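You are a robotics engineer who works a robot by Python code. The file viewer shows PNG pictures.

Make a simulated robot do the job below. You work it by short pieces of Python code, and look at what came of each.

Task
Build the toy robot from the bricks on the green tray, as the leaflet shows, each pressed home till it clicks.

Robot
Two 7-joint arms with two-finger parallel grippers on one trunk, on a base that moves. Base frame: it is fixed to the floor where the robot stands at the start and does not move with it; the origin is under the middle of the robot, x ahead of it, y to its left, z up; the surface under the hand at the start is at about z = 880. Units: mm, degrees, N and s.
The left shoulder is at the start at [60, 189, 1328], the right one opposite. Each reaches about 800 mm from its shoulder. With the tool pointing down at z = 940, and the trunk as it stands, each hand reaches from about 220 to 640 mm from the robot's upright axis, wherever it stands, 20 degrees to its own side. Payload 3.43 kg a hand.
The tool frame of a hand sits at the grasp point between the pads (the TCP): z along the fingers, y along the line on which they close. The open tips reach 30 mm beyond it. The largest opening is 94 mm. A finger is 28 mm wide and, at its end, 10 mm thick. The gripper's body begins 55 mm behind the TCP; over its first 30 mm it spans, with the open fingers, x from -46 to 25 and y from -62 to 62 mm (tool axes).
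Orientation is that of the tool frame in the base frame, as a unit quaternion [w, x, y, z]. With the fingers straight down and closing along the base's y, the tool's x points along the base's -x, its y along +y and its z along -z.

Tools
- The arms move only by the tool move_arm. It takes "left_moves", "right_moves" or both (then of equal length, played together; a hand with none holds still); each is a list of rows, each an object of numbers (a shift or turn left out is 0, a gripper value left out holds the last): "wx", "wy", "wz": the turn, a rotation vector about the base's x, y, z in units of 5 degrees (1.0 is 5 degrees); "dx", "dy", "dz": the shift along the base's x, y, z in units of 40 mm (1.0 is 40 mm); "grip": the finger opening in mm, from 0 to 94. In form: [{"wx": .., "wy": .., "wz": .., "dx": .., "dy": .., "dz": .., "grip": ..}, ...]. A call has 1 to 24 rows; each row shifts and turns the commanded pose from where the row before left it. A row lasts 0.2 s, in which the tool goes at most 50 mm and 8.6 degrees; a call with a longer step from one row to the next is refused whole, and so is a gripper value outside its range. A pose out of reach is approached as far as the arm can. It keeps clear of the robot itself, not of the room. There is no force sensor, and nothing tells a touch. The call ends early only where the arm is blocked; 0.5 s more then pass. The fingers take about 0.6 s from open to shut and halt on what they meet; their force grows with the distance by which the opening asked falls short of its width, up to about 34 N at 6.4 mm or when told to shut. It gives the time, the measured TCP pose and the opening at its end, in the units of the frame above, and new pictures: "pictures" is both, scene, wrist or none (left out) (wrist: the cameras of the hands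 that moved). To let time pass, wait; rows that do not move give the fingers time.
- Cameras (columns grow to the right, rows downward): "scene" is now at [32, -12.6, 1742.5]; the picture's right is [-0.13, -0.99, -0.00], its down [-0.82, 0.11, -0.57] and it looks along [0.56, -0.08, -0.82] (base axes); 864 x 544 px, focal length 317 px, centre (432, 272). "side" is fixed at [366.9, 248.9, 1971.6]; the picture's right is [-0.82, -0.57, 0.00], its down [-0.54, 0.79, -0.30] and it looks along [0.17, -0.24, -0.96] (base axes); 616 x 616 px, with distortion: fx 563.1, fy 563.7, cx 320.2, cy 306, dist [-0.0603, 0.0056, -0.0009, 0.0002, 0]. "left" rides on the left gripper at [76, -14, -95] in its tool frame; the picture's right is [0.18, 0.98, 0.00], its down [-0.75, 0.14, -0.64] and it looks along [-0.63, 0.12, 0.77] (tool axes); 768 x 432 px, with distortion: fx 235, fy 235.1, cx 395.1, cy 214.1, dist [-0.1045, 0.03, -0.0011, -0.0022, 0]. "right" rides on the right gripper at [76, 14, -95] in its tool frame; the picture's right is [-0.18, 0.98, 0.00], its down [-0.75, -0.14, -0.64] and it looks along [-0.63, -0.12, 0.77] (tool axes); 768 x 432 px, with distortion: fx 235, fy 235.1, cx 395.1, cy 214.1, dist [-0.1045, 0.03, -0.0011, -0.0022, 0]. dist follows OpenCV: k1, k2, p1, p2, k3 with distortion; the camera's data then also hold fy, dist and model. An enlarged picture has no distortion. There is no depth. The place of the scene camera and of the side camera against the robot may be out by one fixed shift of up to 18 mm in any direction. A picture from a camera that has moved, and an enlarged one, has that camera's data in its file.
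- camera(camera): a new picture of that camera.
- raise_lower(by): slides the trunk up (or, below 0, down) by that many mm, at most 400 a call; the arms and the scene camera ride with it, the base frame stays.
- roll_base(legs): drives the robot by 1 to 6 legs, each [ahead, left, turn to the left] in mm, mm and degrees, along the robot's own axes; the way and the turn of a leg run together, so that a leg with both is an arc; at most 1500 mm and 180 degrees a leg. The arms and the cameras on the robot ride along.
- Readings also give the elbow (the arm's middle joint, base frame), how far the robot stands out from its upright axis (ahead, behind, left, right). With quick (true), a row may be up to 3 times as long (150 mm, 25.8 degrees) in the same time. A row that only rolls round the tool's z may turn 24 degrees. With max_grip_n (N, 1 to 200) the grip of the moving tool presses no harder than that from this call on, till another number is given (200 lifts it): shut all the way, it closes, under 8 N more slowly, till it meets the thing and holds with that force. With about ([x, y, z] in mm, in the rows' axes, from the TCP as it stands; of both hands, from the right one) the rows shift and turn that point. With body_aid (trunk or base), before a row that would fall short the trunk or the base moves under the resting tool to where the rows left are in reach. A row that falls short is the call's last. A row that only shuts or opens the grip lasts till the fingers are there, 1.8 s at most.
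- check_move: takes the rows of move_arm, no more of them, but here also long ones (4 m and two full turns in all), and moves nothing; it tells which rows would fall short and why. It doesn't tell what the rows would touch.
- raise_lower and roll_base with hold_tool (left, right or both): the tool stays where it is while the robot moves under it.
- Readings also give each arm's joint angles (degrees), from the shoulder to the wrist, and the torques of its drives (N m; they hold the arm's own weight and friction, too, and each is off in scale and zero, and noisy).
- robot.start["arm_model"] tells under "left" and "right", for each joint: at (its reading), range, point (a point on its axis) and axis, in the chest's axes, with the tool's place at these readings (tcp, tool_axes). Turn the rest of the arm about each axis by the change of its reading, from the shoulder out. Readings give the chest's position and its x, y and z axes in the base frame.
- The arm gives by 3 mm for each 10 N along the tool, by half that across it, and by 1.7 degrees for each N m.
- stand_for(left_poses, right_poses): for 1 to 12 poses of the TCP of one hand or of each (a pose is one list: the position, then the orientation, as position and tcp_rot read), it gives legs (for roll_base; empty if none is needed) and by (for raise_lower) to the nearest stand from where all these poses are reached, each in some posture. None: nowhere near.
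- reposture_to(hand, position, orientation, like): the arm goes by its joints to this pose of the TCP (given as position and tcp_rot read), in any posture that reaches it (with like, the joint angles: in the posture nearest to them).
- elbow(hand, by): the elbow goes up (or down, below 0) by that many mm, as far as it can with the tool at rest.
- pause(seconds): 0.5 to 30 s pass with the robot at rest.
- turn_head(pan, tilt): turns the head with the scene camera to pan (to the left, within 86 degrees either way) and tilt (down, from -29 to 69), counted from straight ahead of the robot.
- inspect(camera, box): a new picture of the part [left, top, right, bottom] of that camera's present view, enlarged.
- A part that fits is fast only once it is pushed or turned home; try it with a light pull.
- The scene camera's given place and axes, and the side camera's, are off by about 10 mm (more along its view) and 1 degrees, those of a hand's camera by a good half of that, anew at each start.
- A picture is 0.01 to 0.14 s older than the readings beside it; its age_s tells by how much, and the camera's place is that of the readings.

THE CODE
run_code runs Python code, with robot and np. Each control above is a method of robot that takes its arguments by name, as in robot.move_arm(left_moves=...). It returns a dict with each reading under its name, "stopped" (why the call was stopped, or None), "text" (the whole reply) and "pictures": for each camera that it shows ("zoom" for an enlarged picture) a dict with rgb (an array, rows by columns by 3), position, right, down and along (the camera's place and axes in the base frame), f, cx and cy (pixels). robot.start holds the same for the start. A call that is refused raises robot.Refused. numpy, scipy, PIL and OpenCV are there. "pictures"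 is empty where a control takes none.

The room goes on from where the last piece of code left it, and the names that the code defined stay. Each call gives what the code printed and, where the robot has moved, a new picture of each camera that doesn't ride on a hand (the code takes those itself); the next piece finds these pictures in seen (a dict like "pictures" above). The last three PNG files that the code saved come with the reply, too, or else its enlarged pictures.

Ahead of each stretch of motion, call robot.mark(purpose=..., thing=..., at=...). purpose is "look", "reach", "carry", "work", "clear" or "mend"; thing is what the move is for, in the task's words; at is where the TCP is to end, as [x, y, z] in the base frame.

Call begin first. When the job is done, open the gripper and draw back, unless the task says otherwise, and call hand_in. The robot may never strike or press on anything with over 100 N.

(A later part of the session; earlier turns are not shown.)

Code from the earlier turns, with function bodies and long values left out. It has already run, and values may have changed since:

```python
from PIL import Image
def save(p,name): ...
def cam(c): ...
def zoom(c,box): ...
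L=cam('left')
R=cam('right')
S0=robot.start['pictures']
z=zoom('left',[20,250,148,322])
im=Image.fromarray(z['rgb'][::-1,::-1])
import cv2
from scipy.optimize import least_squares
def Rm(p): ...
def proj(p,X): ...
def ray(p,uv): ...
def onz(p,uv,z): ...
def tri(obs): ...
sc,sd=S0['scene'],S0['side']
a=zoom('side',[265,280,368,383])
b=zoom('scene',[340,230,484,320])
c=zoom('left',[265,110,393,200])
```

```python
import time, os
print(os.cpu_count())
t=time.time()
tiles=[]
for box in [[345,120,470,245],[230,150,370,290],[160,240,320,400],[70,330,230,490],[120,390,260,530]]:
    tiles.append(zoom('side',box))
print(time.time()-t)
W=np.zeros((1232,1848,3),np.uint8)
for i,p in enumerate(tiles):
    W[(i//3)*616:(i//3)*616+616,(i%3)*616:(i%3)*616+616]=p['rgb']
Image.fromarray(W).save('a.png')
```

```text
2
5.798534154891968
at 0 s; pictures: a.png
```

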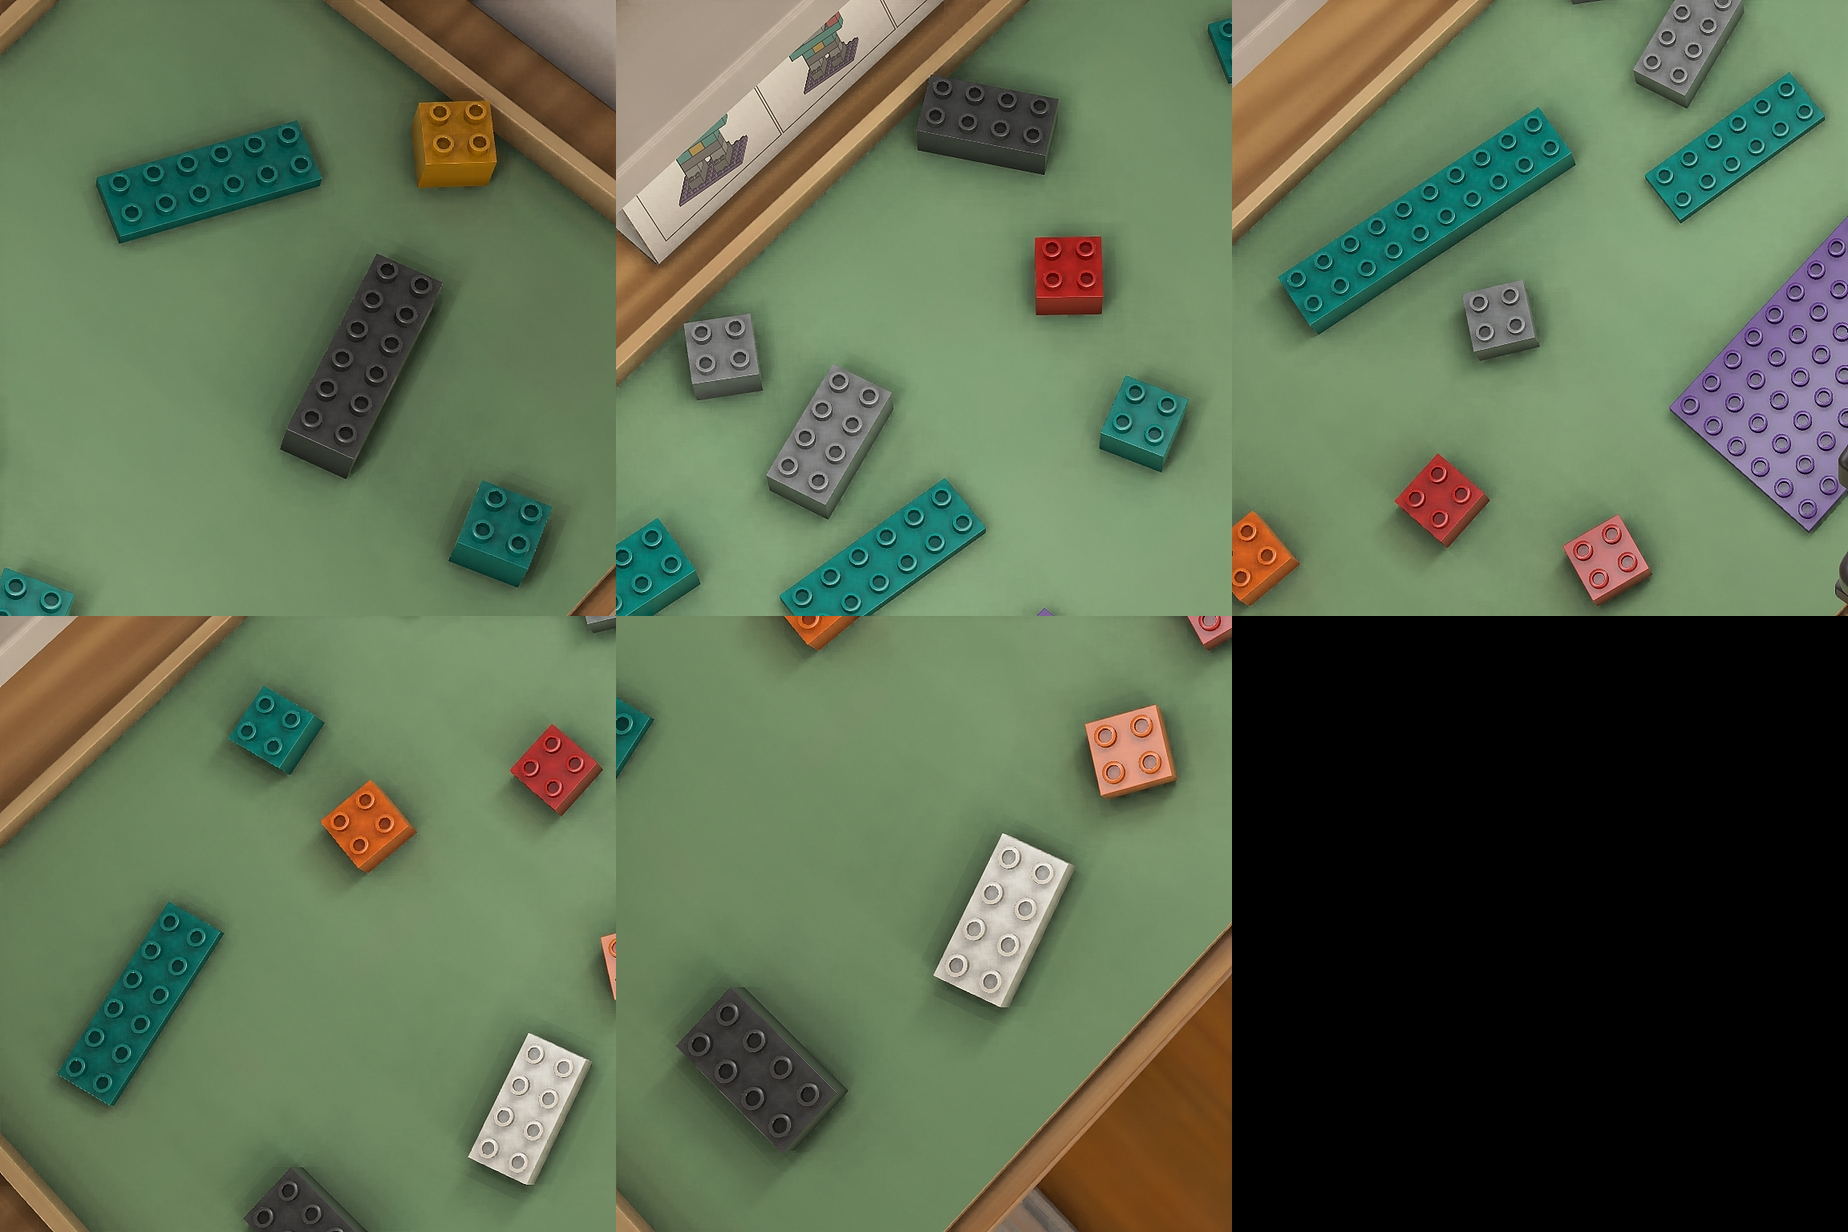

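```python
lib = r'''
import numpy as np, cv2
from PIL import Image
from scipy.spatial.transform import Rotation as Rot
from scipy.ndimage import map_coordinates, gaussian_filter
DIM=dict(P=16.0,gap=0.1,H=19.2,Hp=6.4,ro=4.7,ri=3.1,hs=4.5)
def Rz(a): 
    a=np.radians(a);c,s=np.cos(a),np.sin(a);return np.array([[c,-s,0],[s,c,0],[0,0,1.]])
def RV(v): return Rot.from_rotvec(np.radians(v)).as_matrix()
def hgt(k,D=None):
    D=D or DIM; return D['Hp'] if k[2] else D['H']
def studs(k,D=None):
    D=D or DIM
    return np.array([[(i-(k[0]-1)/2)*D['P'],(j-(k[1]-1)/2)*D['P']] for i in range(k[0]) for j in range(k[1])])
def model(k,D=None,step=2.0,nc=16):
    # k=(nx,ny,isplate); origin bottom centre. types 0 top edge,1 vertical,2 bottom,3 stud outer,4 stud inner,5 stud base
    D=D or DIM; a=k[0]*D['P']/2-D['gap']; b=k[1]*D['P']/2-D['gap']; h=hgt(k,D)
    X=[];T=[];ty=[]
    def line(p,q,n,t):
        p=np.array(p,float);q=np.array(q,float);s=(np.arange(n)+1)/(n+1)
        X.append(p+s[:,None]*(q-p));T.append(np.tile((q-p)/np.linalg.norm(q-p),(n,1)));ty.append(np.full(n,t))
    na=int(k[0]*16/step);nb=int(k[1]*16/step);nh=2 if k[2] else int(19/step)
    for z,t in((h,0),(0,2)):
        line((-a,-b,z),(a,-b,z),na,t);line((-a,b,z),(a,b,z),na,t);line((-a,-b,z),(-a,b,z),nb,t);line((a,-b,z),(a,b,z),nb,t)
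    for sx in(-a,a):
        for sy in(-b,b): line((sx,sy,0),(sx,sy,h),nh,1)
    th=np.arange(nc)*2*np.pi/nc; c=np.stack([np.cos(th),np.sin(th),0*th],1); tt=np.stack([-np.sin(th),np.cos(th),0*th],1)
    for s in studs(k,D):
        for r,z,t in((D['ro'],h+D['hs'],3),(D['ri'],h+D['hs'],4),(D['ro'],h,5)):
            X.append(c*r+np.array([s[0],s[1],z]));T.append(tt);ty.append(np.full(nc,t))
    return np.concatenate(X),np.concatenate(T),np.concatenate(ty)
def hitbox(C,X,R,t,lo,hi):
    o=(C-t)@R; d=(X-t)@R-o
    with np.errstate(divide='ignore',invalid='ignore'):
        t1=(np.array(lo)-o)/d;t2=(np.array(hi)-o)/d
    tn=np.minimum(t1,t2).max(1);tf=np.maximum(t1,t2).min(1)
    return (tn<tf)&(tn<1)&(tf>0)
def hitobj(C,X,k,R,t,e=0.15,es=0.15):
    D=DIM;a=k[0]*8-D['gap']-e;b=k[1]*8-D['gap']-e;h=hgt(k)
    m=hitbox(C,X,R,t,(-a,-b,e),(a,b,h-e))
    near=np.where(hitbox(C,X,R,t,(-a,-b,h),(a,b,h+D['hs']+1))&~m)[0]
    if len(near):
        o=(C-t)@R; d=(X[near]-t)@R-o
        ta=(h+D['hs']-es-o[2])/d[:,2];tb=np.minimum((h-o[2])/d[:,2],1)
        S=studs(k); d2=d[:,:2]
        tc=((S-o[:2])@d2.T).T/np.maximum((d2**2).sum(1),1e-9)[:,None]
        tc=np.clip(tc,ta[:,None],np.maximum(tb,ta)[:,None])
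        pp=o[:2]+tc[...,None]*d2[:,None,:]
        m[near]|=((np.linalg.norm(pp-S,axis=2)<D['ro']-es).any(1))&(ta<tb)
    return m
def pin(p,Rc,C,X):
    c=(X-C)@Rc.T
    return np.stack([p['f']*c[...,0]/c[...,2]+p['cx'],p['f']*c[...,1]/c[...,2]+p['cy']],-1)
def prep(p):
    if 'g' not in p:
        g=np.log(p['rgb'].astype(np.float32)+14)
        p['g']=cv2.GaussianBlur(g,(0,0),0.8)
    return p['g']
def match(p,Rc,C,k,R,t,W,occ=(),boxes=(),types=(0,1,2,3,4,5),mask=None,keep=None):
    Xl,Tl,ty=model(k); X=Xl@R.T+t; T=Tl@R.T
    uv=pin(p,Rc,C,X); Hh,Ww=p['rgb'].shape[:2]
    ok=np.isin(ty,types)&(uv[:,0]>W+3)&(uv[:,0]<Ww-W-4)&(uv[:,1]>W+3)&(uv[:,1]<Hh-W-4)&(((X-C)@Rc[2])>10)
    if keep is not None: ok&=keep(Xl,ty)
    idx=np.where(ok)[0]
    if len(idx)==0: return None
    v=~hitobj(C,X[idx],k,R,t)
    for (k2,R2,t2) in occ: v&=~hitobj(C,X[idx],k2,R2,t2,e=0.15)
    for (R2,t2,lo,hi) in boxes: v&=~hitbox(C,X[idx],R2,t2,lo,hi)
    idx=idx[v]
    if mask is not None and len(idx): idx=idx[mask[uv[idx,1].astype(int),uv[idx,0].astype(int)]]
    if len(idx)<5: return None
    u=uv[idx]; tt=pin(p,Rc,C,X[idx]+0.1*T[idx])-u; tt/=np.linalg.norm(tt,axis=1)[:,None]; n=np.stack([-tt[:,1],tt[:,0]],1)
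    s=np.arange(-W-1,W+1.01,0.5); g=prep(p); pr=0
    for o in(-1,0,1):
        q=(u[:,None,:]+s[None,:,None]*n[:,None,:]+o*tt[:,None,:]).astype(np.float32)
        pr=pr+cv2.remap(g,q[...,0],q[...,1],cv2.INTER_LINEAR,borderMode=cv2.BORDER_REPLICATE)/3
    G=np.linalg.norm(pr[:,2:]-pr[:,:-2],axis=2); s=s[1:-1]
    pk=(G[:,1:-1]>=G[:,:-2])&(G[:,1:-1]>G[:,2:]); sc=pk*np.sqrt(G[:,1:-1])*np.exp(-0.5*(s[1:-1]/(0.6*W))**2)
    j=sc.argmax(1)+1; i=np.arange(len(j)); g0,g1,g2=G[i,j-1],G[i,j],G[i,j+1]
    d=s[j]+0.5*np.clip(0.5*(g0-g2)/np.minimum(g0-2*g1+g2,-1e-9),-1,1)
    good=(sc.max(1)>0)&(g1>0.025)
    w=np.minimum(g1/0.12,1)
    return dict(idx=idx[good],q=(u+d[:,None]*n)[good],n=n[good],w=w[good],ty=ty[idx][good],Xl=Xl[idx][good],nvis=len(idx),k=k)
def resid(p,Rc,C,m,R,t,Xl=None):
    X=(m['Xl'] if Xl is None else Xl)@R.T+t
    return ((pin(p,Rc,C,X)-m['q'])*m['n']).sum(1)
def gn(fun,x0,it=6,c=1.0,prior=None,eps=1e-3):
    # fun returns (r,w); robust Cauchy; prior = (x_prior,sigma)
    x=np.array(x0,float)
    for _ in range(it):
        r,w=fun(x); J=np.stack([(fun(x+eps*e)[0]-r)/eps for e in np.eye(len(x))],1)
        ww=w/(1+(r/c)**2); A=J.T@(J*ww[:,None]); b=-J.T@(ww*r)
        if prior is not None:
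            A=A+np.diag(1/np.array(prior[1],float)**2); b=b+(np.array(prior[0])-x)/np.array(prior[1],float)**2
        dx=np.linalg.solve(A+1e-9*np.eye(len(x)),b); x+=dx
        if np.abs(dx).max()<2e-3: break
    return x,A
def draw(p,Rc,C,objs,img=None,col=(255,255,0),boxes=(),sc=1):
    if img is None: img=cv2.resize(p['rgb'],None,fx=sc,fy=sc,interpolation=cv2.INTER_CUBIC)
    for (k,R,t) in objs:
        Xl,_,ty=model(k,step=1.5,nc=16);X=Xl@R.T+t; X=X[(X-C)@Rc[2]>10]
        if len(X)==0: continue
        v=np.ones(len(X),bool)
        for o in objs: v&=~hitobj(C,X,*o)
        for b in boxes: v&=~hitbox(C,X,*b)
        for u in (pin(p,Rc,C,X[v])+0.5)*sc-0.5:
            if abs(u).max()<5000: cv2.circle(img,(int(round(u[0])),int(round(u[1]))),0 if sc==1 else 1,col,-1)
    return img
'''
open('lib.py','w').write(lib); exec(lib)
clicks={
'tpR':(0,(6,2,1),[(120,183),(289,133),(300,163),(131,213)]),
'yel':(0,(2,2,0),[(439,113),(476,110),(477,142),(442,144)]),
'dk6':(0,(6,2,0),[(420,285),(345,433),(311,418),(386,269)]),
'teR1':(0,(2,2,0),[(495,497),(532,512),(518,543),(482,529)]),
'dk4R':(1,(4,2,0),[(942,87),(1039,106),(1032,134),(935,115)]),
'redR':(1,(2,2,0),[(1052,249),(1086,248),(1086,278),(1052,279)]),
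'teR2':(1,(2,2,0),[(1134,392),(1166,404),(1154,434),(1122,421)]),
'gyR':(1,(2,2,0),[(701,332),(735,327),(740,357),(705,363)]),
'gy4':(1,(4,2,0),[(869,395),(818,481),(788,465),(838,380)]),
'tpM':(2,(6,2,1),[(1664,175),(1785,88),(1803,112),(1682,198)]),
'te10':(2,(10,2,0),[(1296,279),(1534,124),(1551,147),(1313,303)]),
'gyL':(2,(2,2,0),[(1479,302),(1510,295),(1516,324),(1485,332)]),
'redL1':(2,(2,2,0),[(1438,473),(1461,494),(1439,518),(1415,497)]),
'redL2':(2,(2,2,0),[(1583,550),(1611,534),(1626,562),(1598,578)]),
'teL':(3,(2,2,0),[(265,704),(291,719),(273,746),(247,731)]),
'or1':(3,(2,2,0),[(365,800),(385,823),(359,845),(339,821)]),
'tpL':(3,(6,2,1),[(196,937),(102,1083),(75,1067),(169,921)]),
'or2':(4,(2,2,0),[(1105,736),(1141,725),(1149,762),(1113,772)]),
'wh':(4,(4,2,0),[(1043,873),(991,981),(957,965),(1009,857)]),
'dk4L':(4,(4,2,0),[(728,1013),(808,1094),(780,1125),(699,1043)])}
ZT=893
K={};POS={}
for n,(ti,k,pts) in clicks.items():
    off=np.array([(ti%3)*616,(ti//3)*616]); Q=np.array([onz(tiles[ti],np.array(q)-off,ZT+hgt(k)+4.5) for q in pts])
    d=Q[1]-Q[0]+Q[2]-Q[3]; K[n]=k; POS[n]=np.array([*Q.mean(0)[:2],np.degrees(np.arctan2(d[1],d[0]))])
    print(n,POS[n],np.linalg.norm(d)/2/(k[0]-1))
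Q=np.array([onz(a,q,ZT+11) for q in [(82,391),(374,77),(266,553)]]);d=Q[1]-Q[0]
K['base']=(10,6,1);POS['base']=np.array([*((Q[1]+Q[2])/2)[:2],np.degrees(np.arctan2(d[1],d[0]))]);print(POS['base'],np.linalg.norm(d)/9)
sideplate=a; sceneA=b; leftplate=c
```

```text
tpR [ 626.84 -390.72 -127.12] 16.055804880773504
yel [ 545.5  -464.63 -141.04] 16.05596928738945
dk6 [ 521.67 -347.1    97.66] 16.000218063533048
teR1 [ 430.88 -312.37 -169.72] 16.37782912540065
dk4R [ 725.92 -252.71 -158.03] 16.00004032637947
redR [ 647.53 -207.44 -143.72] 16.09715781558442
teR2 [ 575.99 -163.7  -168.66] 16.03017371806671
gyR [ 758.65  -80.34 -135.63] 16.29375415910796
gy4 [691.72 -73.88  96.76] 16.10505379805889
tpM [ 637.89  -39.48 -108.  ] 15.921986065898263
te10 [ 744.2    85.25 -109.95] 16.11985771124426
gyL [ 680.56  107.13 -131.32] 16.076885099217222
redL1 [648.05 198.56 173.72] 16.15396492858209
redL2 [ 562.2   176.21 -115.27] 15.643109336630273
teL [ 779.83  263.89 -174.63] 16.016601722934265
or1 [709.2  275.78 167.39] 16.199173966159073
tpL [749.4  408.91  95.91] 16.1417933215696
or2 [ 554.33  251.68 -129.36] 15.954931229394308
wh [555.99 338.49 100.71] 16.020468149204053
dk4L [603.52 443.81 172.97] 16.143866827577888
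[525.88  22.18 -97.12] 15.986479698266969
at 0 s; pictures: none, as the robot has not moved
```

```python
scT=[sceneA,zoom('scene',[240,235,384,325]),zoom('scene',[440,230,584,325])]
lT=[leftplate,zoom('left',[385,165,513,237]),zoom('left',[310,205,460,290]),zoom('left',[160,150,288,245]),zoom('left',[0,20,160,140]),zoom('left',[50,130,178,202])]
rT=[zoom('right',[490,120,618,192]),zoom('right',[310,120,450,240]),zoom('right',[390,180,518,260]),zoom('right',[580,125,730,245])]
def mosaic(ims,nc,name):
    h=max(i.shape[0] for i in ims);w=max(i.shape[1] for i in ims);nr=(len(ims)+nc-1)//nc
    W=np.zeros((h*nr,w*nc,3),np.uint8)
    for i,m in enumerate(ims): W[(i//nc)*h:(i//nc)*h+m.shape[0],(i%nc)*w:(i%nc)*w+m.shape[1]]=m
    Image.fromarray(W).save(name)
def objs0(): return [(K[n],Rz(POS[n][2]),np.array([*POS[n][:2],ZT])) for n in K]
mosaic([draw(p,Rm(p),p['position'],objs0()) for p in scT],2,'a.png')
mosaic([draw(p,Rm(p),p['position'],objs0()) for p in lT],2,'b.png')
mosaic([draw(p,Rm(p),p['position'],objs0()) for p in rT],2,'c.png')
```

```text
at 0 s; pictures: a.png, b.png, c.png
```

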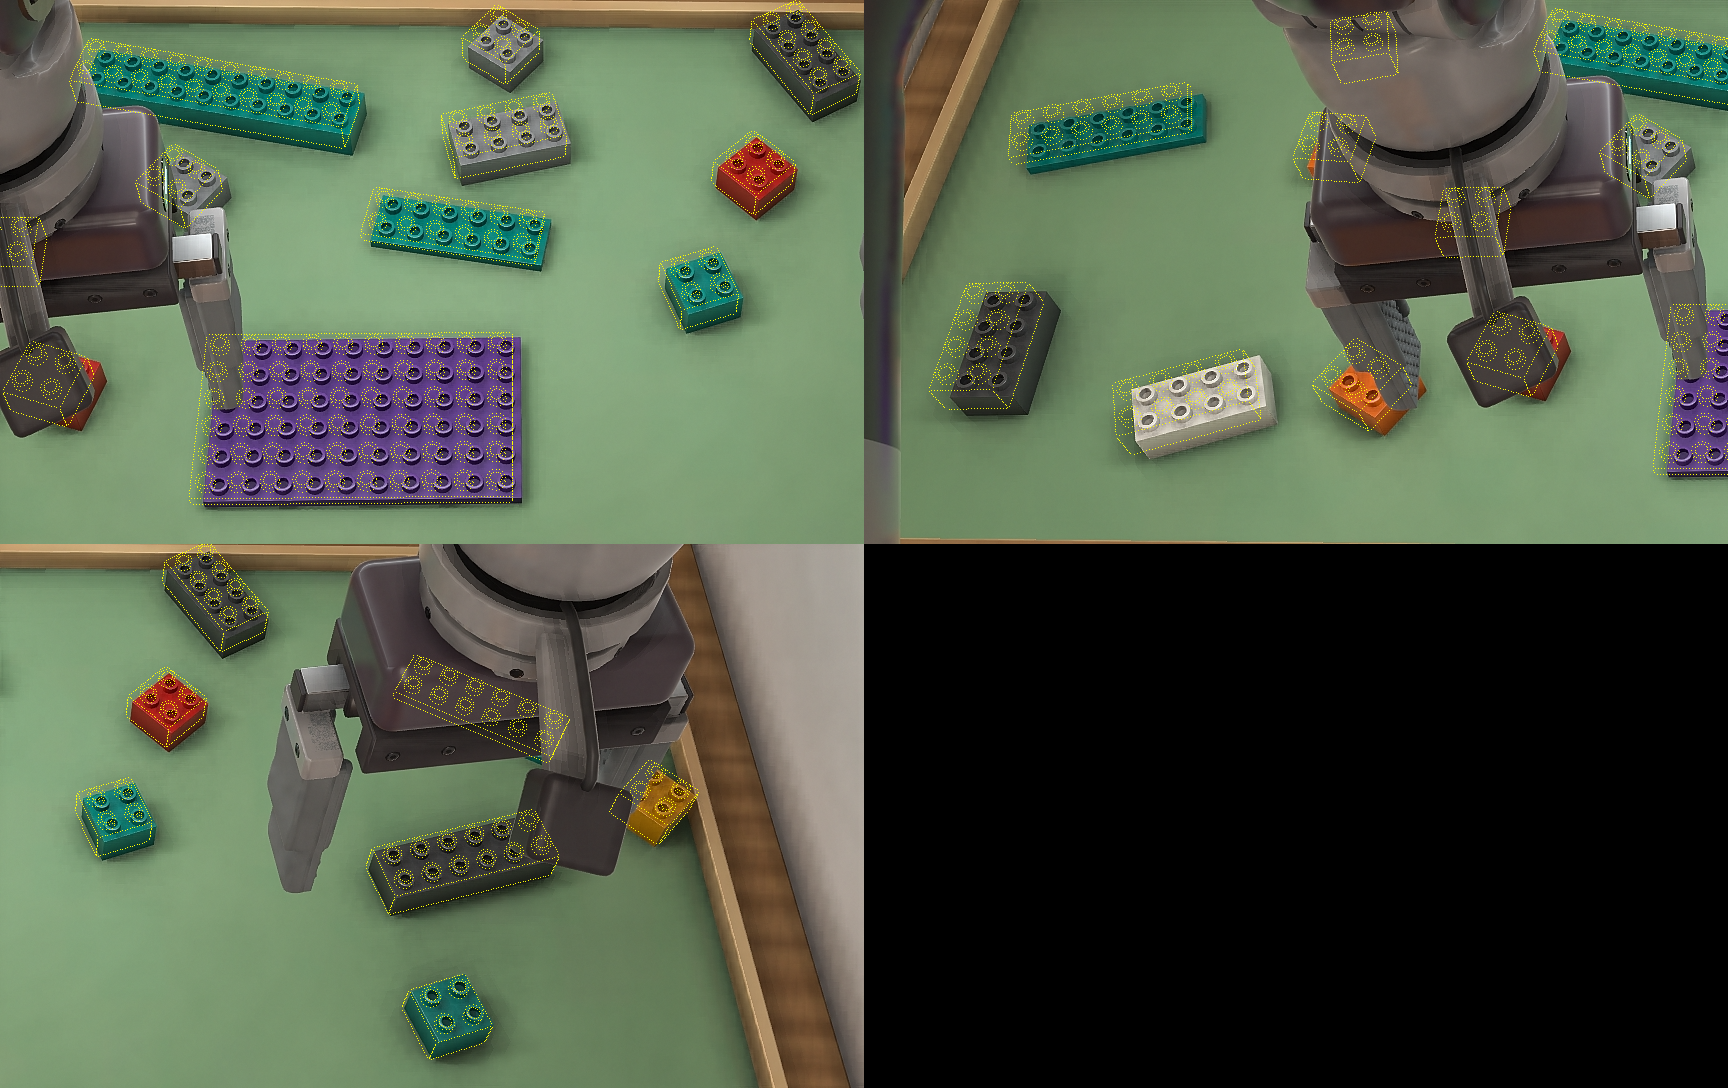

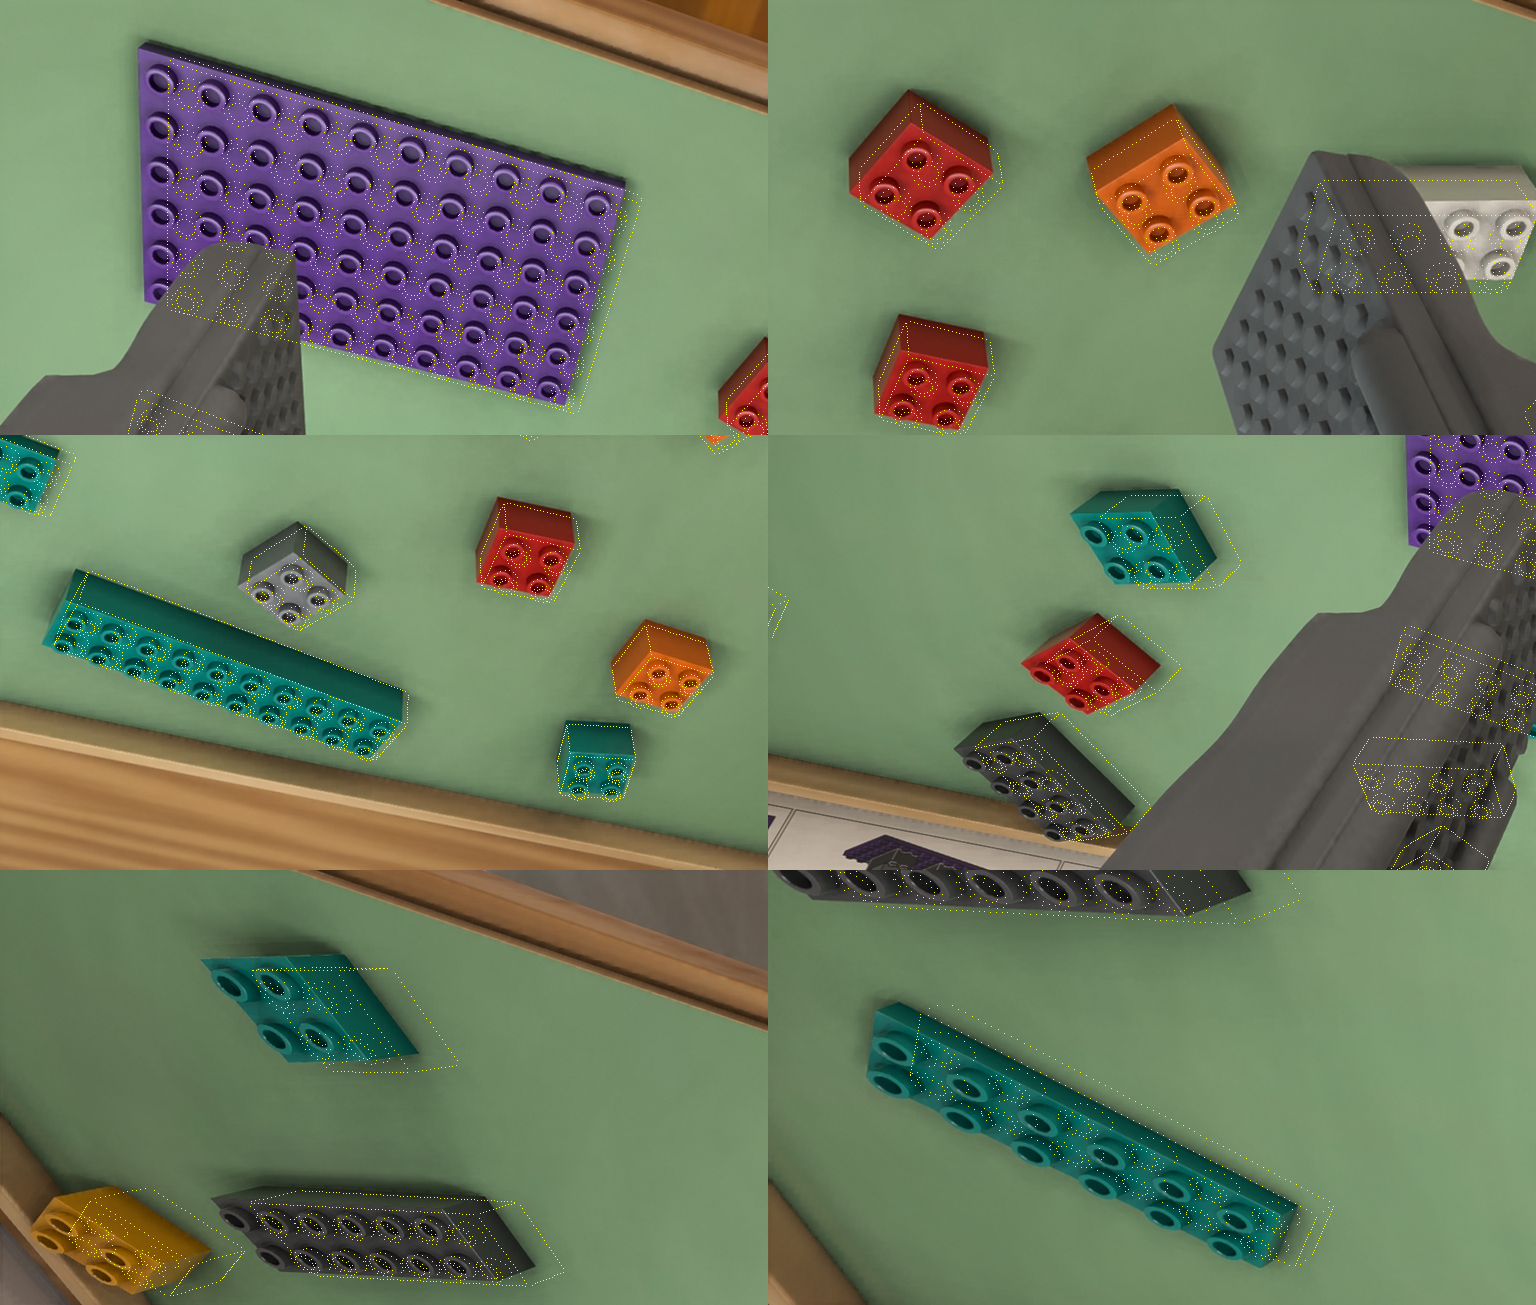

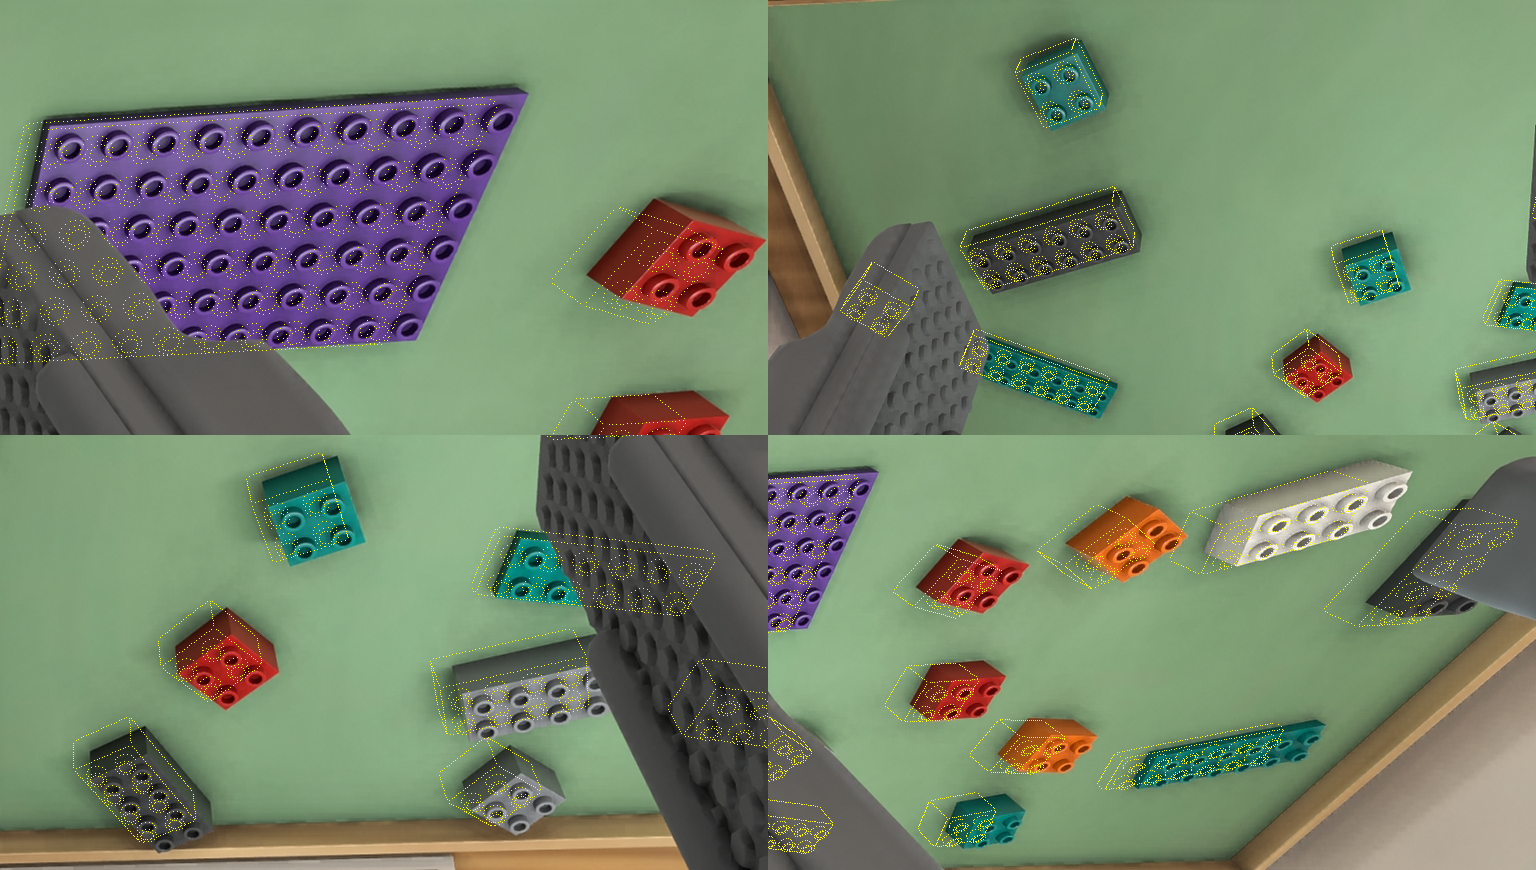

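```python
lib2=r'''
def fixp(p,camname):
    if 'cam' not in p:
        p['cam']=camname; p['cx']-=0.5; p['cy']-=0.5; p['R0']=Rm(p)
    return p
def campose(p,cal=None):
    c=(CAL if cal is None else cal)[p['cam']]
    e=p.get('e',np.zeros(6))
    return RV(c[:3]+e[:3])@p['R0'], p['position']+p['R0'].T@(c[3:]+e[3:])
def shiftsearch(p,Rc,C,k,R,t,S=60,occ=(),boxes=()):
    Xl,Tl,ty=model(k); X=Xl@R.T+t; T=Tl@R.T
    v=~hitobj(C,X,k,R,t)
    for o in occ: v&=~hitobj(C,X,*o)
    for b in boxes: v&=~hitbox(C,X,*b)
    X=X[v];T=T[v]
    u=pin(p,Rc,C,X); tt=pin(p,Rc,C,X+0.1*T)-u; ang=np.arctan2(tt[:,1],tt[:,0])
    if 'o2' not in p:
        g=prep(p); gx=cv2.Sobel(g,cv2.CV_32F,1,0)/8;gy=cv2.Sobel(g,cv2.CV_32F,0,1)/8
        z=((gx+1j*gy)**2).sum(2); m=np.sqrt(np.abs(z)); z=z/(np.abs(z)+1e-9)*np.minimum(m/0.08,1)
        p['o2']=(cv2.GaussianBlur(z.real.astype(np.float32),(0,0),1.0)+1j*cv2.GaussianBlur(z.imag.astype(np.float32),(0,0),1.0)).astype(np.complex64)
    Z=np.pad(p['o2'],2*S); Hh,Ww=p['rgb'].shape[:2]; acc=np.zeros((2*S+1,2*S+1)); n=0
    for (x,y),a in zip(np.round(u).astype(int),ang):
        if -S<=x<Ww+S and -S<=y<Hh+S:
            acc-=(Z[y+S:y+3*S+1,x+S:x+3*S+1]*np.exp(-2j*a)).real; n+=1
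    j=np.unravel_index(acc.argmax(),acc.shape)
    return np.array([j[1]-S,j[0]-S]),acc.max()/max(n,1)
'''
open('lib2.py','w').write(lib2); exec(lib2)
CAL={c:np.zeros(6) for c in('side','scene','left','right')}
for p in tiles+[sideplate]: fixp(p,'side')
for p in scT: fixp(p,'scene')
for p in lT: fixp(p,'left')
for p in rT: fixp(p,'right')
views=[(tiles[i],[n for n in clicks if clicks[n][0]==i]) for i in range(5)]+[(sideplate,['base'])]
views+=[(scT[0],['base','te10','gyR','gy4','tpM','redR','teR2','dk4R']),(scT[1],['tpL','dk4L','wh']),(scT[2],['dk4R','redR','teR2','dk6','teR1'])]
views+=[(lT[0],['base']),(lT[1],['redL1','redL2','or2']),(lT[2],['te10','gyL','redL1','or1','teL']),(lT[3],['teR2','redR','dk4R']),(lT[4],['teR1','yel','dk6']),(lT[5],['tpR'])]
views+=[(rT[0],['base','redL2']),(rT[1],['teR1','dk6','teR2','redR','tpR']),(rT[2],['teR2','redR','dk4R','gyR']),(rT[3],['redL2','or2','wh','redL1','or1','teL','tpL'])]
def opose(n): return K[n],Rz(POS[n][2]),np.array([*POS[n][:2],ZT])
cobs=[]
for p,ns in views:
    Rc,C=campose(p)
    for n in ns:
        s,scv=shiftsearch(p,Rc,C,*opose(n),S=10 if p['cam']=='side' else 65)
        Xc=np.array([*POS[n][:2],ZT+hgt(K[n])])
        cobs.append((p,n,pin(p,Rc,C,Xc)+s,scv)); 
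names=list(K); cams=list(CAL)
SIG={'side':[1,1,1,12,12,15],'scene':[1,1,1,12,12,15],'left':[.5,.5,.5,4,4,6],'right':[.5,.5,.5,4,4,6]}
def unpack(x):
    cal={c:x[6*i:6*i+6] for i,c in enumerate(cams)}; return cal,x[24],{n:x[25+2*i:27+2*i] for i,n in enumerate(names)}
def f(x):
    cal,zt,ps=unpack(x); r=[]
    for p,n,uv,s in cobs:
        Rc,C=campose(p,cal); r+=list((pin(p,Rc,C,np.array([*ps[n],zt+hgt(K[n])]))-uv)/1.0)
    for c in cams: r+=list(cal[c]/SIG[c])
    return np.array(r)
x0=np.concatenate([np.zeros(24),[ZT]]+[POS[n][:2] for n in names])
s1=least_squares(f,x0,loss='soft_l1',f_scale=1.5)
cal,zt,ps=unpack(s1.x); print(cal,zt)
r=s1.fun[:2*len(cobs)].reshape(-1,2)
print([(c[0]['cam'],c[1],round(c[3],2),rr.round(1)) for c,rr in zip(cobs,r) if np.abs(rr).max()>1.5], np.median(np.abs(r)))
```

```text
{'side': array([ 0.06, -0.05,  0.43,  6.87,  0.19,  8.22]), 'scene': array([ -0.37,  -0.04,   0.13,  -3.94,   5.13, -10.88]), 'left': array([ 0.24, -0.09, -0.09,  0.95, -1.86,  0.25]), 'right': array([-0.78,  0.47, -0.04, -0.2 ,  3.65,  1.5 ])} 902.9933267304042
[('left', 'base', np.float64(0.54), array([-42.3,  -9.9]))] 0.1878564032263057
at 0 s; pictures: none, as the robot has not moved
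```

```python
CAL={c:cal[c].copy() for c in cams}; ZT=zt
for n in names: POS[n][:2]=ps[n]
dk=['gap','H','Hp','ro','ri','hs','P']
def unpack2(x):
    cal={c:x[6*i:6*i+6] for i,c in enumerate(cams)}; D=dict(DIM); D.update({k:x[25+i] for i,k in enumerate(dk)})
    return cal,x[24],D,{n:x[32+3*i:35+3*i] for i,n in enumerate(names)}
for W in (4,2.5,2):
    M=[]
    for p,ns in views:
        Rc,C=campose(p)
        for n in ns:
            m=match(p,Rc,C,*opose(n),W)
            if m: M.append((p,n,m))
    def f2(x):
        cal,zt,D,ps=unpack2(x); mod={k:model(k,D)[0] for k in set(K.values())}; r=[];w=[]; cp={}
        for p,n,m in M:
            if id(p) not in cp: cp[id(p)]=campose(p,cal)
            r.append(resid(p,*cp[id(p)],m,Rz(ps[n][2]),np.array([*ps[n][:2],zt]),mod[K[n]][m['idx']])); w.append(m['w']*0.3)
        return np.concatenate(r),np.concatenate(w)
    x0=np.concatenate([CAL[c] for c in cams]+[[ZT],[DIM[k] for k in dk]]+[POS[n] for n in names])
    xp=x0.copy(); xp[:24]=0; sg=np.concatenate([SIG[c] for c in cams]+[[100],[1,1,1,1,1,1,0.3]]+[[100]*3]*len(names))
    x,A=gn(f2,x0,it=3,c=0.7,prior=(xp,sg))
    cal,ZT,D,ps=unpack2(x); CAL={c:cal[c].copy() for c in cams}; DIM.update(D); POS={n:ps[n].copy() for n in names}
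    r,w=f2(x); print(W,len(r),np.median(np.abs(r)),ZT,{k:round(float(v),2) for k,v in DIM.items()})
print(CAL); print(np.sqrt(np.diag(np.linalg.inv(A)))[:35])
for n in names: print(n,POS[n])
mosaic([draw(p,*campose(p),objs0()) for p in [scT[0],lT[0],lT[1],rT[0]]],2,'a.png')
```

```text
4 38845 0.33992726301904785 901.7467163608322 {'P': 15.95, 'gap': 0.39, 'H': 18.48, 'Hp': 5.66, 'ro': 4.49, 'ri': 2.9, 'hs': 4.2}
2.5 38633 0.22518006575272304 902.5557053418354 {'P': 15.83, 'gap': 0.32, 'H': 18.44, 'Hp': 5.68, 'ro': 4.49, 'ri': 2.85, 'hs': 4.16}
2 36010 0.1988145317277612 903.5731836840723 {'P': 15.77, 'gap': 0.27, 'H': 18.36, 'Hp': 5.62, 'ro': 4.5, 'ri': 2.86, 'hs': 4.14}
{'side': array([-0.06, -0.02,  0.49,  8.4 ,  1.88,  8.83]), 'scene': array([ -0.42,  -0.06,   0.22,  -3.05,   6.22, -10.96]), 'left': array([ 0.2 ,  0.08, -0.04,  1.67, -2.12,  1.28]), 'right': array([-0.84,  0.53,  0.03, -0.74,  4.11,  1.25])}
[0.04 0.09 0.29 3.98 2.96 7.24 0.02 0.17 0.25 3.07 2.7  6.01 0.02 0.19 0.23 3.   2.73 4.08 0.02 0.19 0.23 3.14 2.77 3.94 5.78 0.01 0.19 0.08 0.05 0.03 0.05
 0.16 5.07 4.69 0.31]
tpR [ 619.23 -386.48 -127.05]
yel [ 539.62 -460.23 -142.89]
dk6 [ 515.18 -344.56   97.89]
teR1 [ 425.89 -310.9  -168.23]
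dk4R [ 715.31 -249.6  -157.3 ]
redR [ 638.15 -205.8  -144.02]
teR2 [ 567.12 -163.54 -167.65]
gyR [ 746.04  -79.55 -135.64]
gy4 [680.2  -73.78  97.  ]
tpM [ 626.92  -40.89 -107.5 ]
te10 [ 730.7    83.   -109.32]
gyL [ 667.98  104.18 -131.28]
redL1 [635.23 193.76 175.02]
redL2 [ 550.98  170.82 -114.39]
teL [ 763.77  258.81 -174.51]
or1 [694.36 269.89 166.85]
tpL [732.46 400.83  96.35]
or2 [ 542.69  245.13 -129.7 ]
wh [543.73 330.55 101.16]
dk4L [589.14 434.3  173.69]
base [516.68  18.99 -96.65]
at 0 s; pictures: a.png
```

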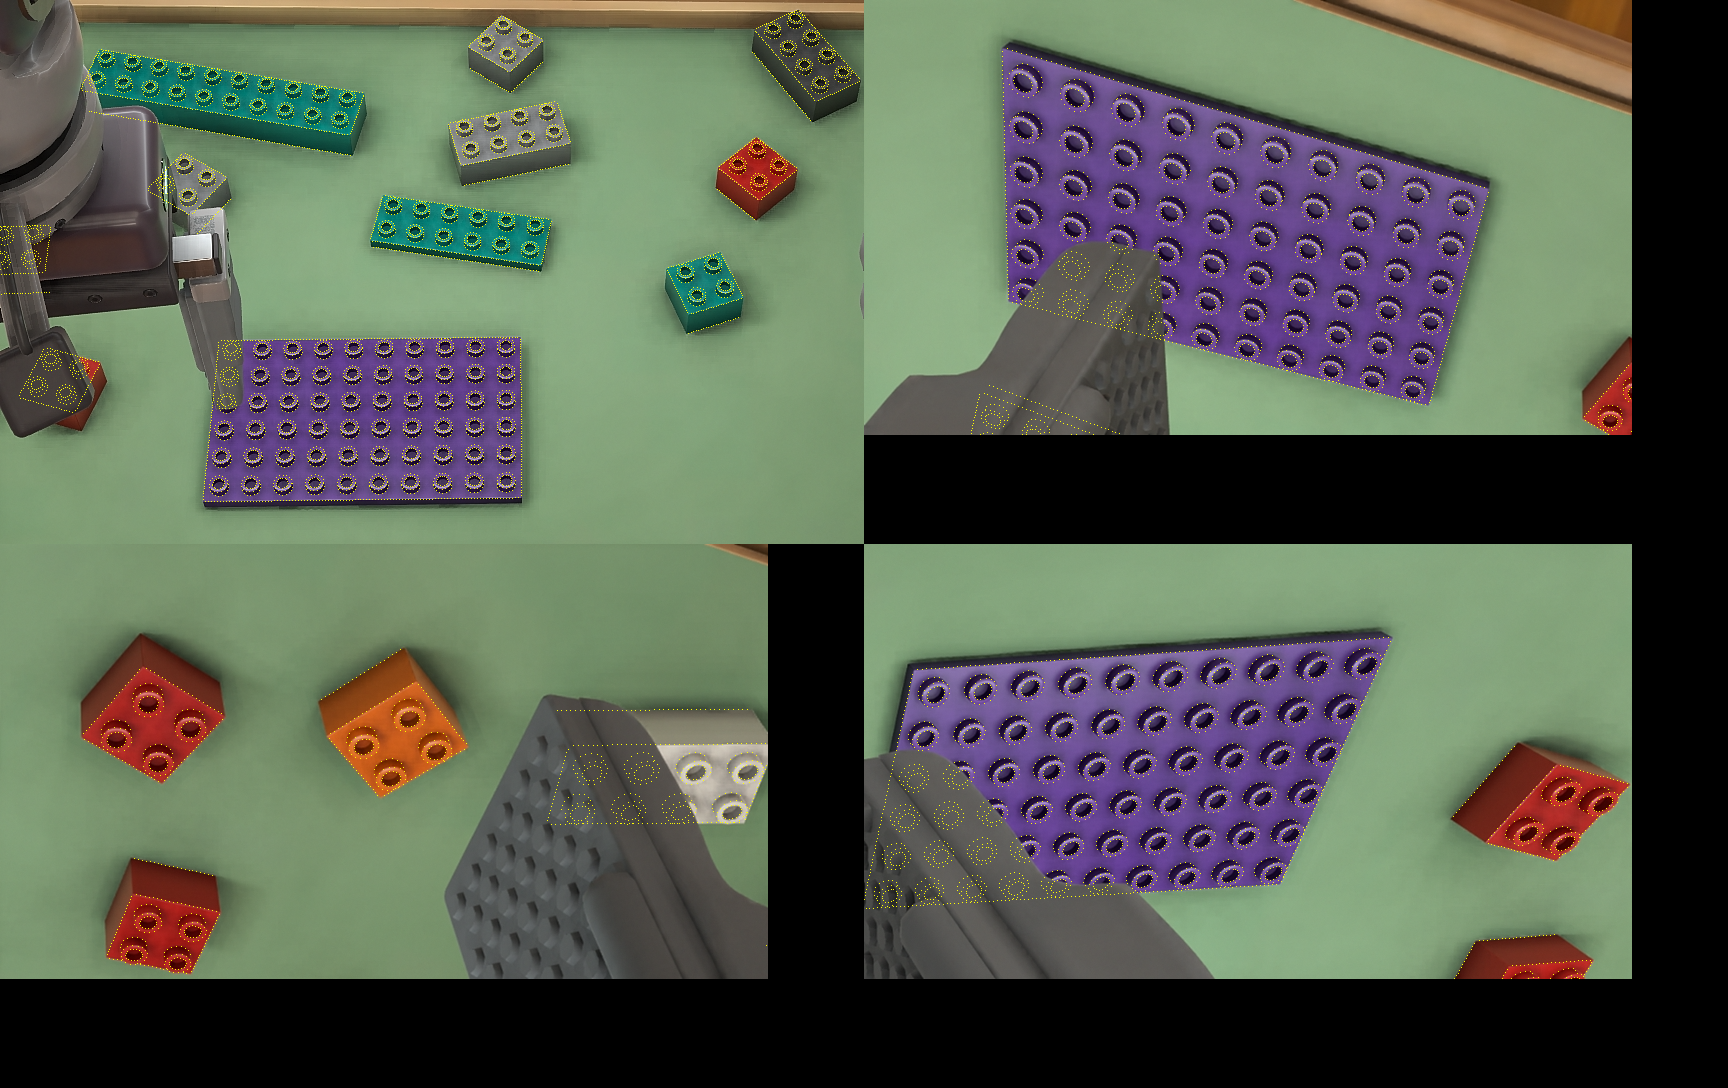

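```python
def tool(r,h):
    q=r[h+'_tcp_rot']; return Rot.from_quat([q[1],q[2],q[3],q[0]]).as_matrix(), np.array(r[h+'_position'],float)
def fingerboxes(R,t,w,zt=30):
    return [(R,t,(-14,w/2,-55),(14,w/2+12,zt)),(R,t,(-14,-w/2-12,-55),(14,-w/2,zt))]
def drawbox(p,Rc,C,b,img,col=(0,255,255)):
    R,t,lo,hi=b
    P=np.array([[x,y,z] for x in(lo[0],hi[0]) for y in(lo[1],hi[1]) for z in(lo[2],hi[2])],float)
    U=pin(p,Rc,C,P@R.T+t)
    for i in range(8):
        for j in(1,2,4):
            if not i&j: cv2.line(img,tuple(int(v) for v in U[i].round()),tuple(int(v) for v in U[i|j].round()),col,1)
    return img
fz={}
ims=[]
for h,bx in (('left',[[215,150,365,310],[440,175,590,335]]),('right',[[200,165,350,325],[450,135,600,295]])):
    for b in bx:
        p=fixp(zoom(h,b),h); fz.setdefault(h,[]).append(p); im=p['rgb'].copy()
        R_,t_=tool(robot.start,h)
        for s in(1,-1): drawbox(p,*campose(p),(R_,t_,(-14,s*47,-20),(14,s*57,30)),im)
        ims.append(im)
mosaic(ims,2,'a.png')
p=zoom('scene',[60,0,700,330]);save(p,'b.png'); shelfS=fixp(p,'scene')
```

```text
at 0 s; pictures: a.png, b.png
```

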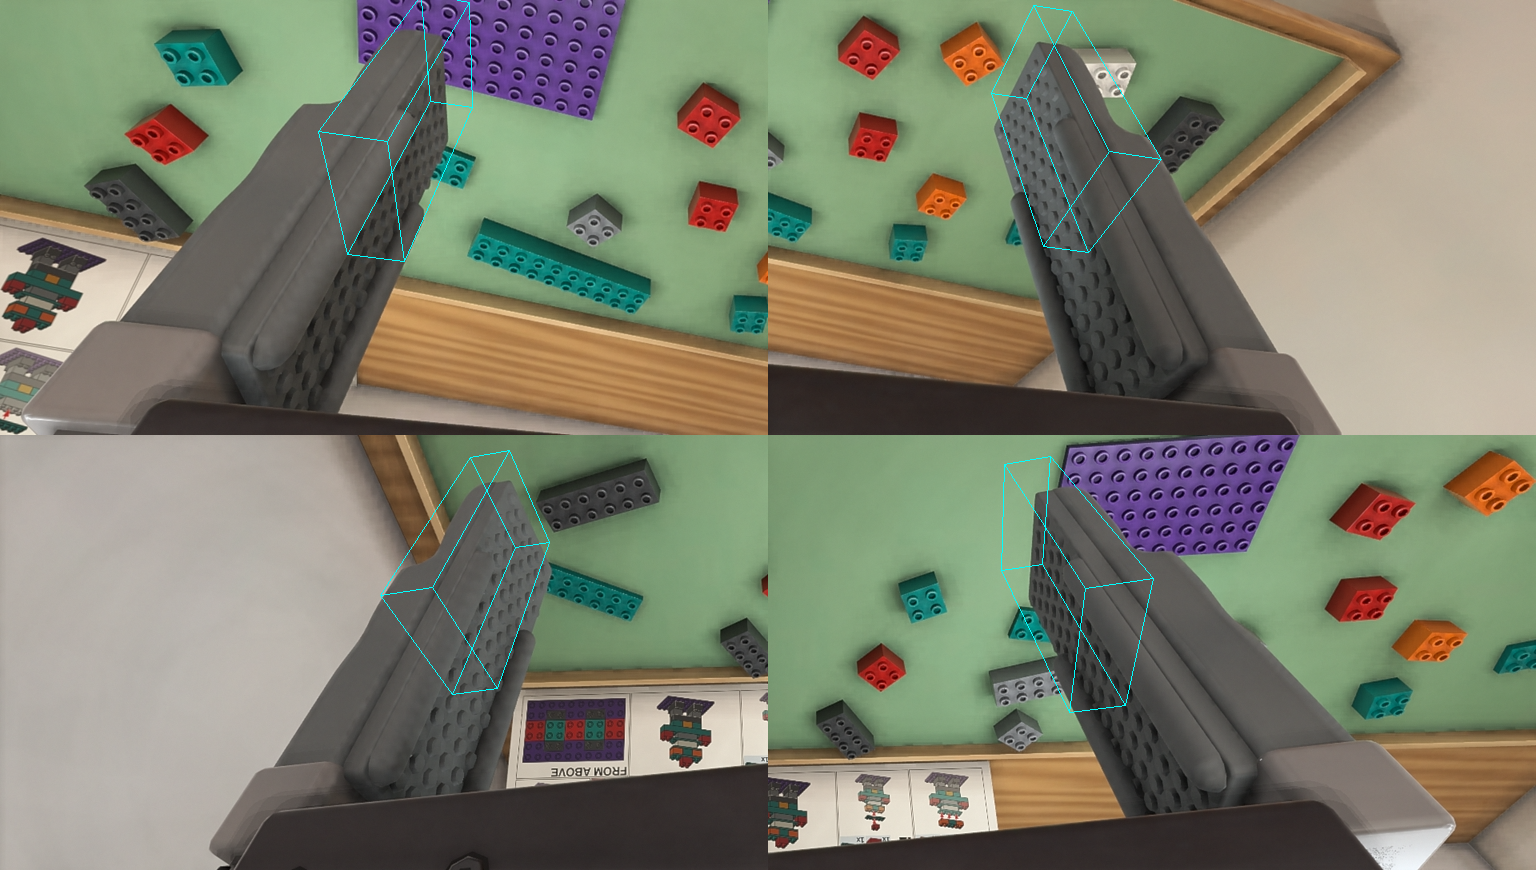

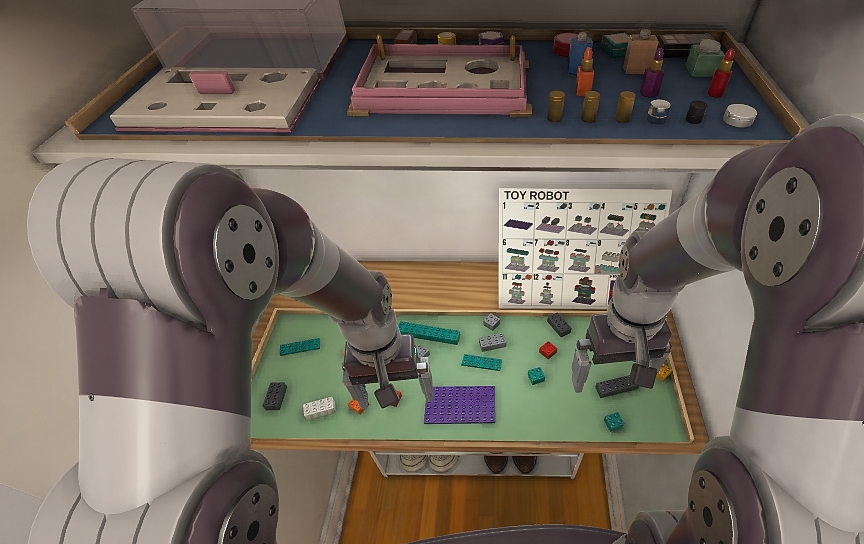

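```python
def cray(p,uv):
    Rc,C=campose(p); d=Rc.T@np.array([(uv[0]-p['cx'])/p['f'],(uv[1]-p['cy'])/p['f'],1]); return C,d/np.linalg.norm(d)
def ctri(obs):
    A=np.zeros((3,3));b=np.zeros(3)
    for p,uv in obs:
        C,d=cray(p,uv);M=np.eye(3)-np.outer(d,d);A+=M;b+=M@C
    X=np.linalg.solve(A,b)
    return X,[round(float(np.linalg.norm(np.cross(X-cray(p,uv)[0],cray(p,uv)[1]))),1) for p,uv in obs]
def conz(p,uv,z):
    C,d=cray(p,uv); return C+d*(z-C[2])/d[2]
def Z(c,box): return fixp(zoom(c,box),c)
sideAll=Z('side',[0,0,616,616]); save(sideAll,'a.png')
f1=Z('scene',[300,250,444,340]); f2_=Z('side',[290,350,393,453]); f3=Z('side',[450,170,553,273]); f4=Z('scene',[460,230,604,320]); f5=Z('right',[660,110,768,180])
mosaic([f1['rgb'],f2_['rgb'],f4['rgb'],f3['rgb']],2,'b.png'); save(f5,'c.png')
```

```text
at 0 s; pictures: a.png, b.png, c.png
```

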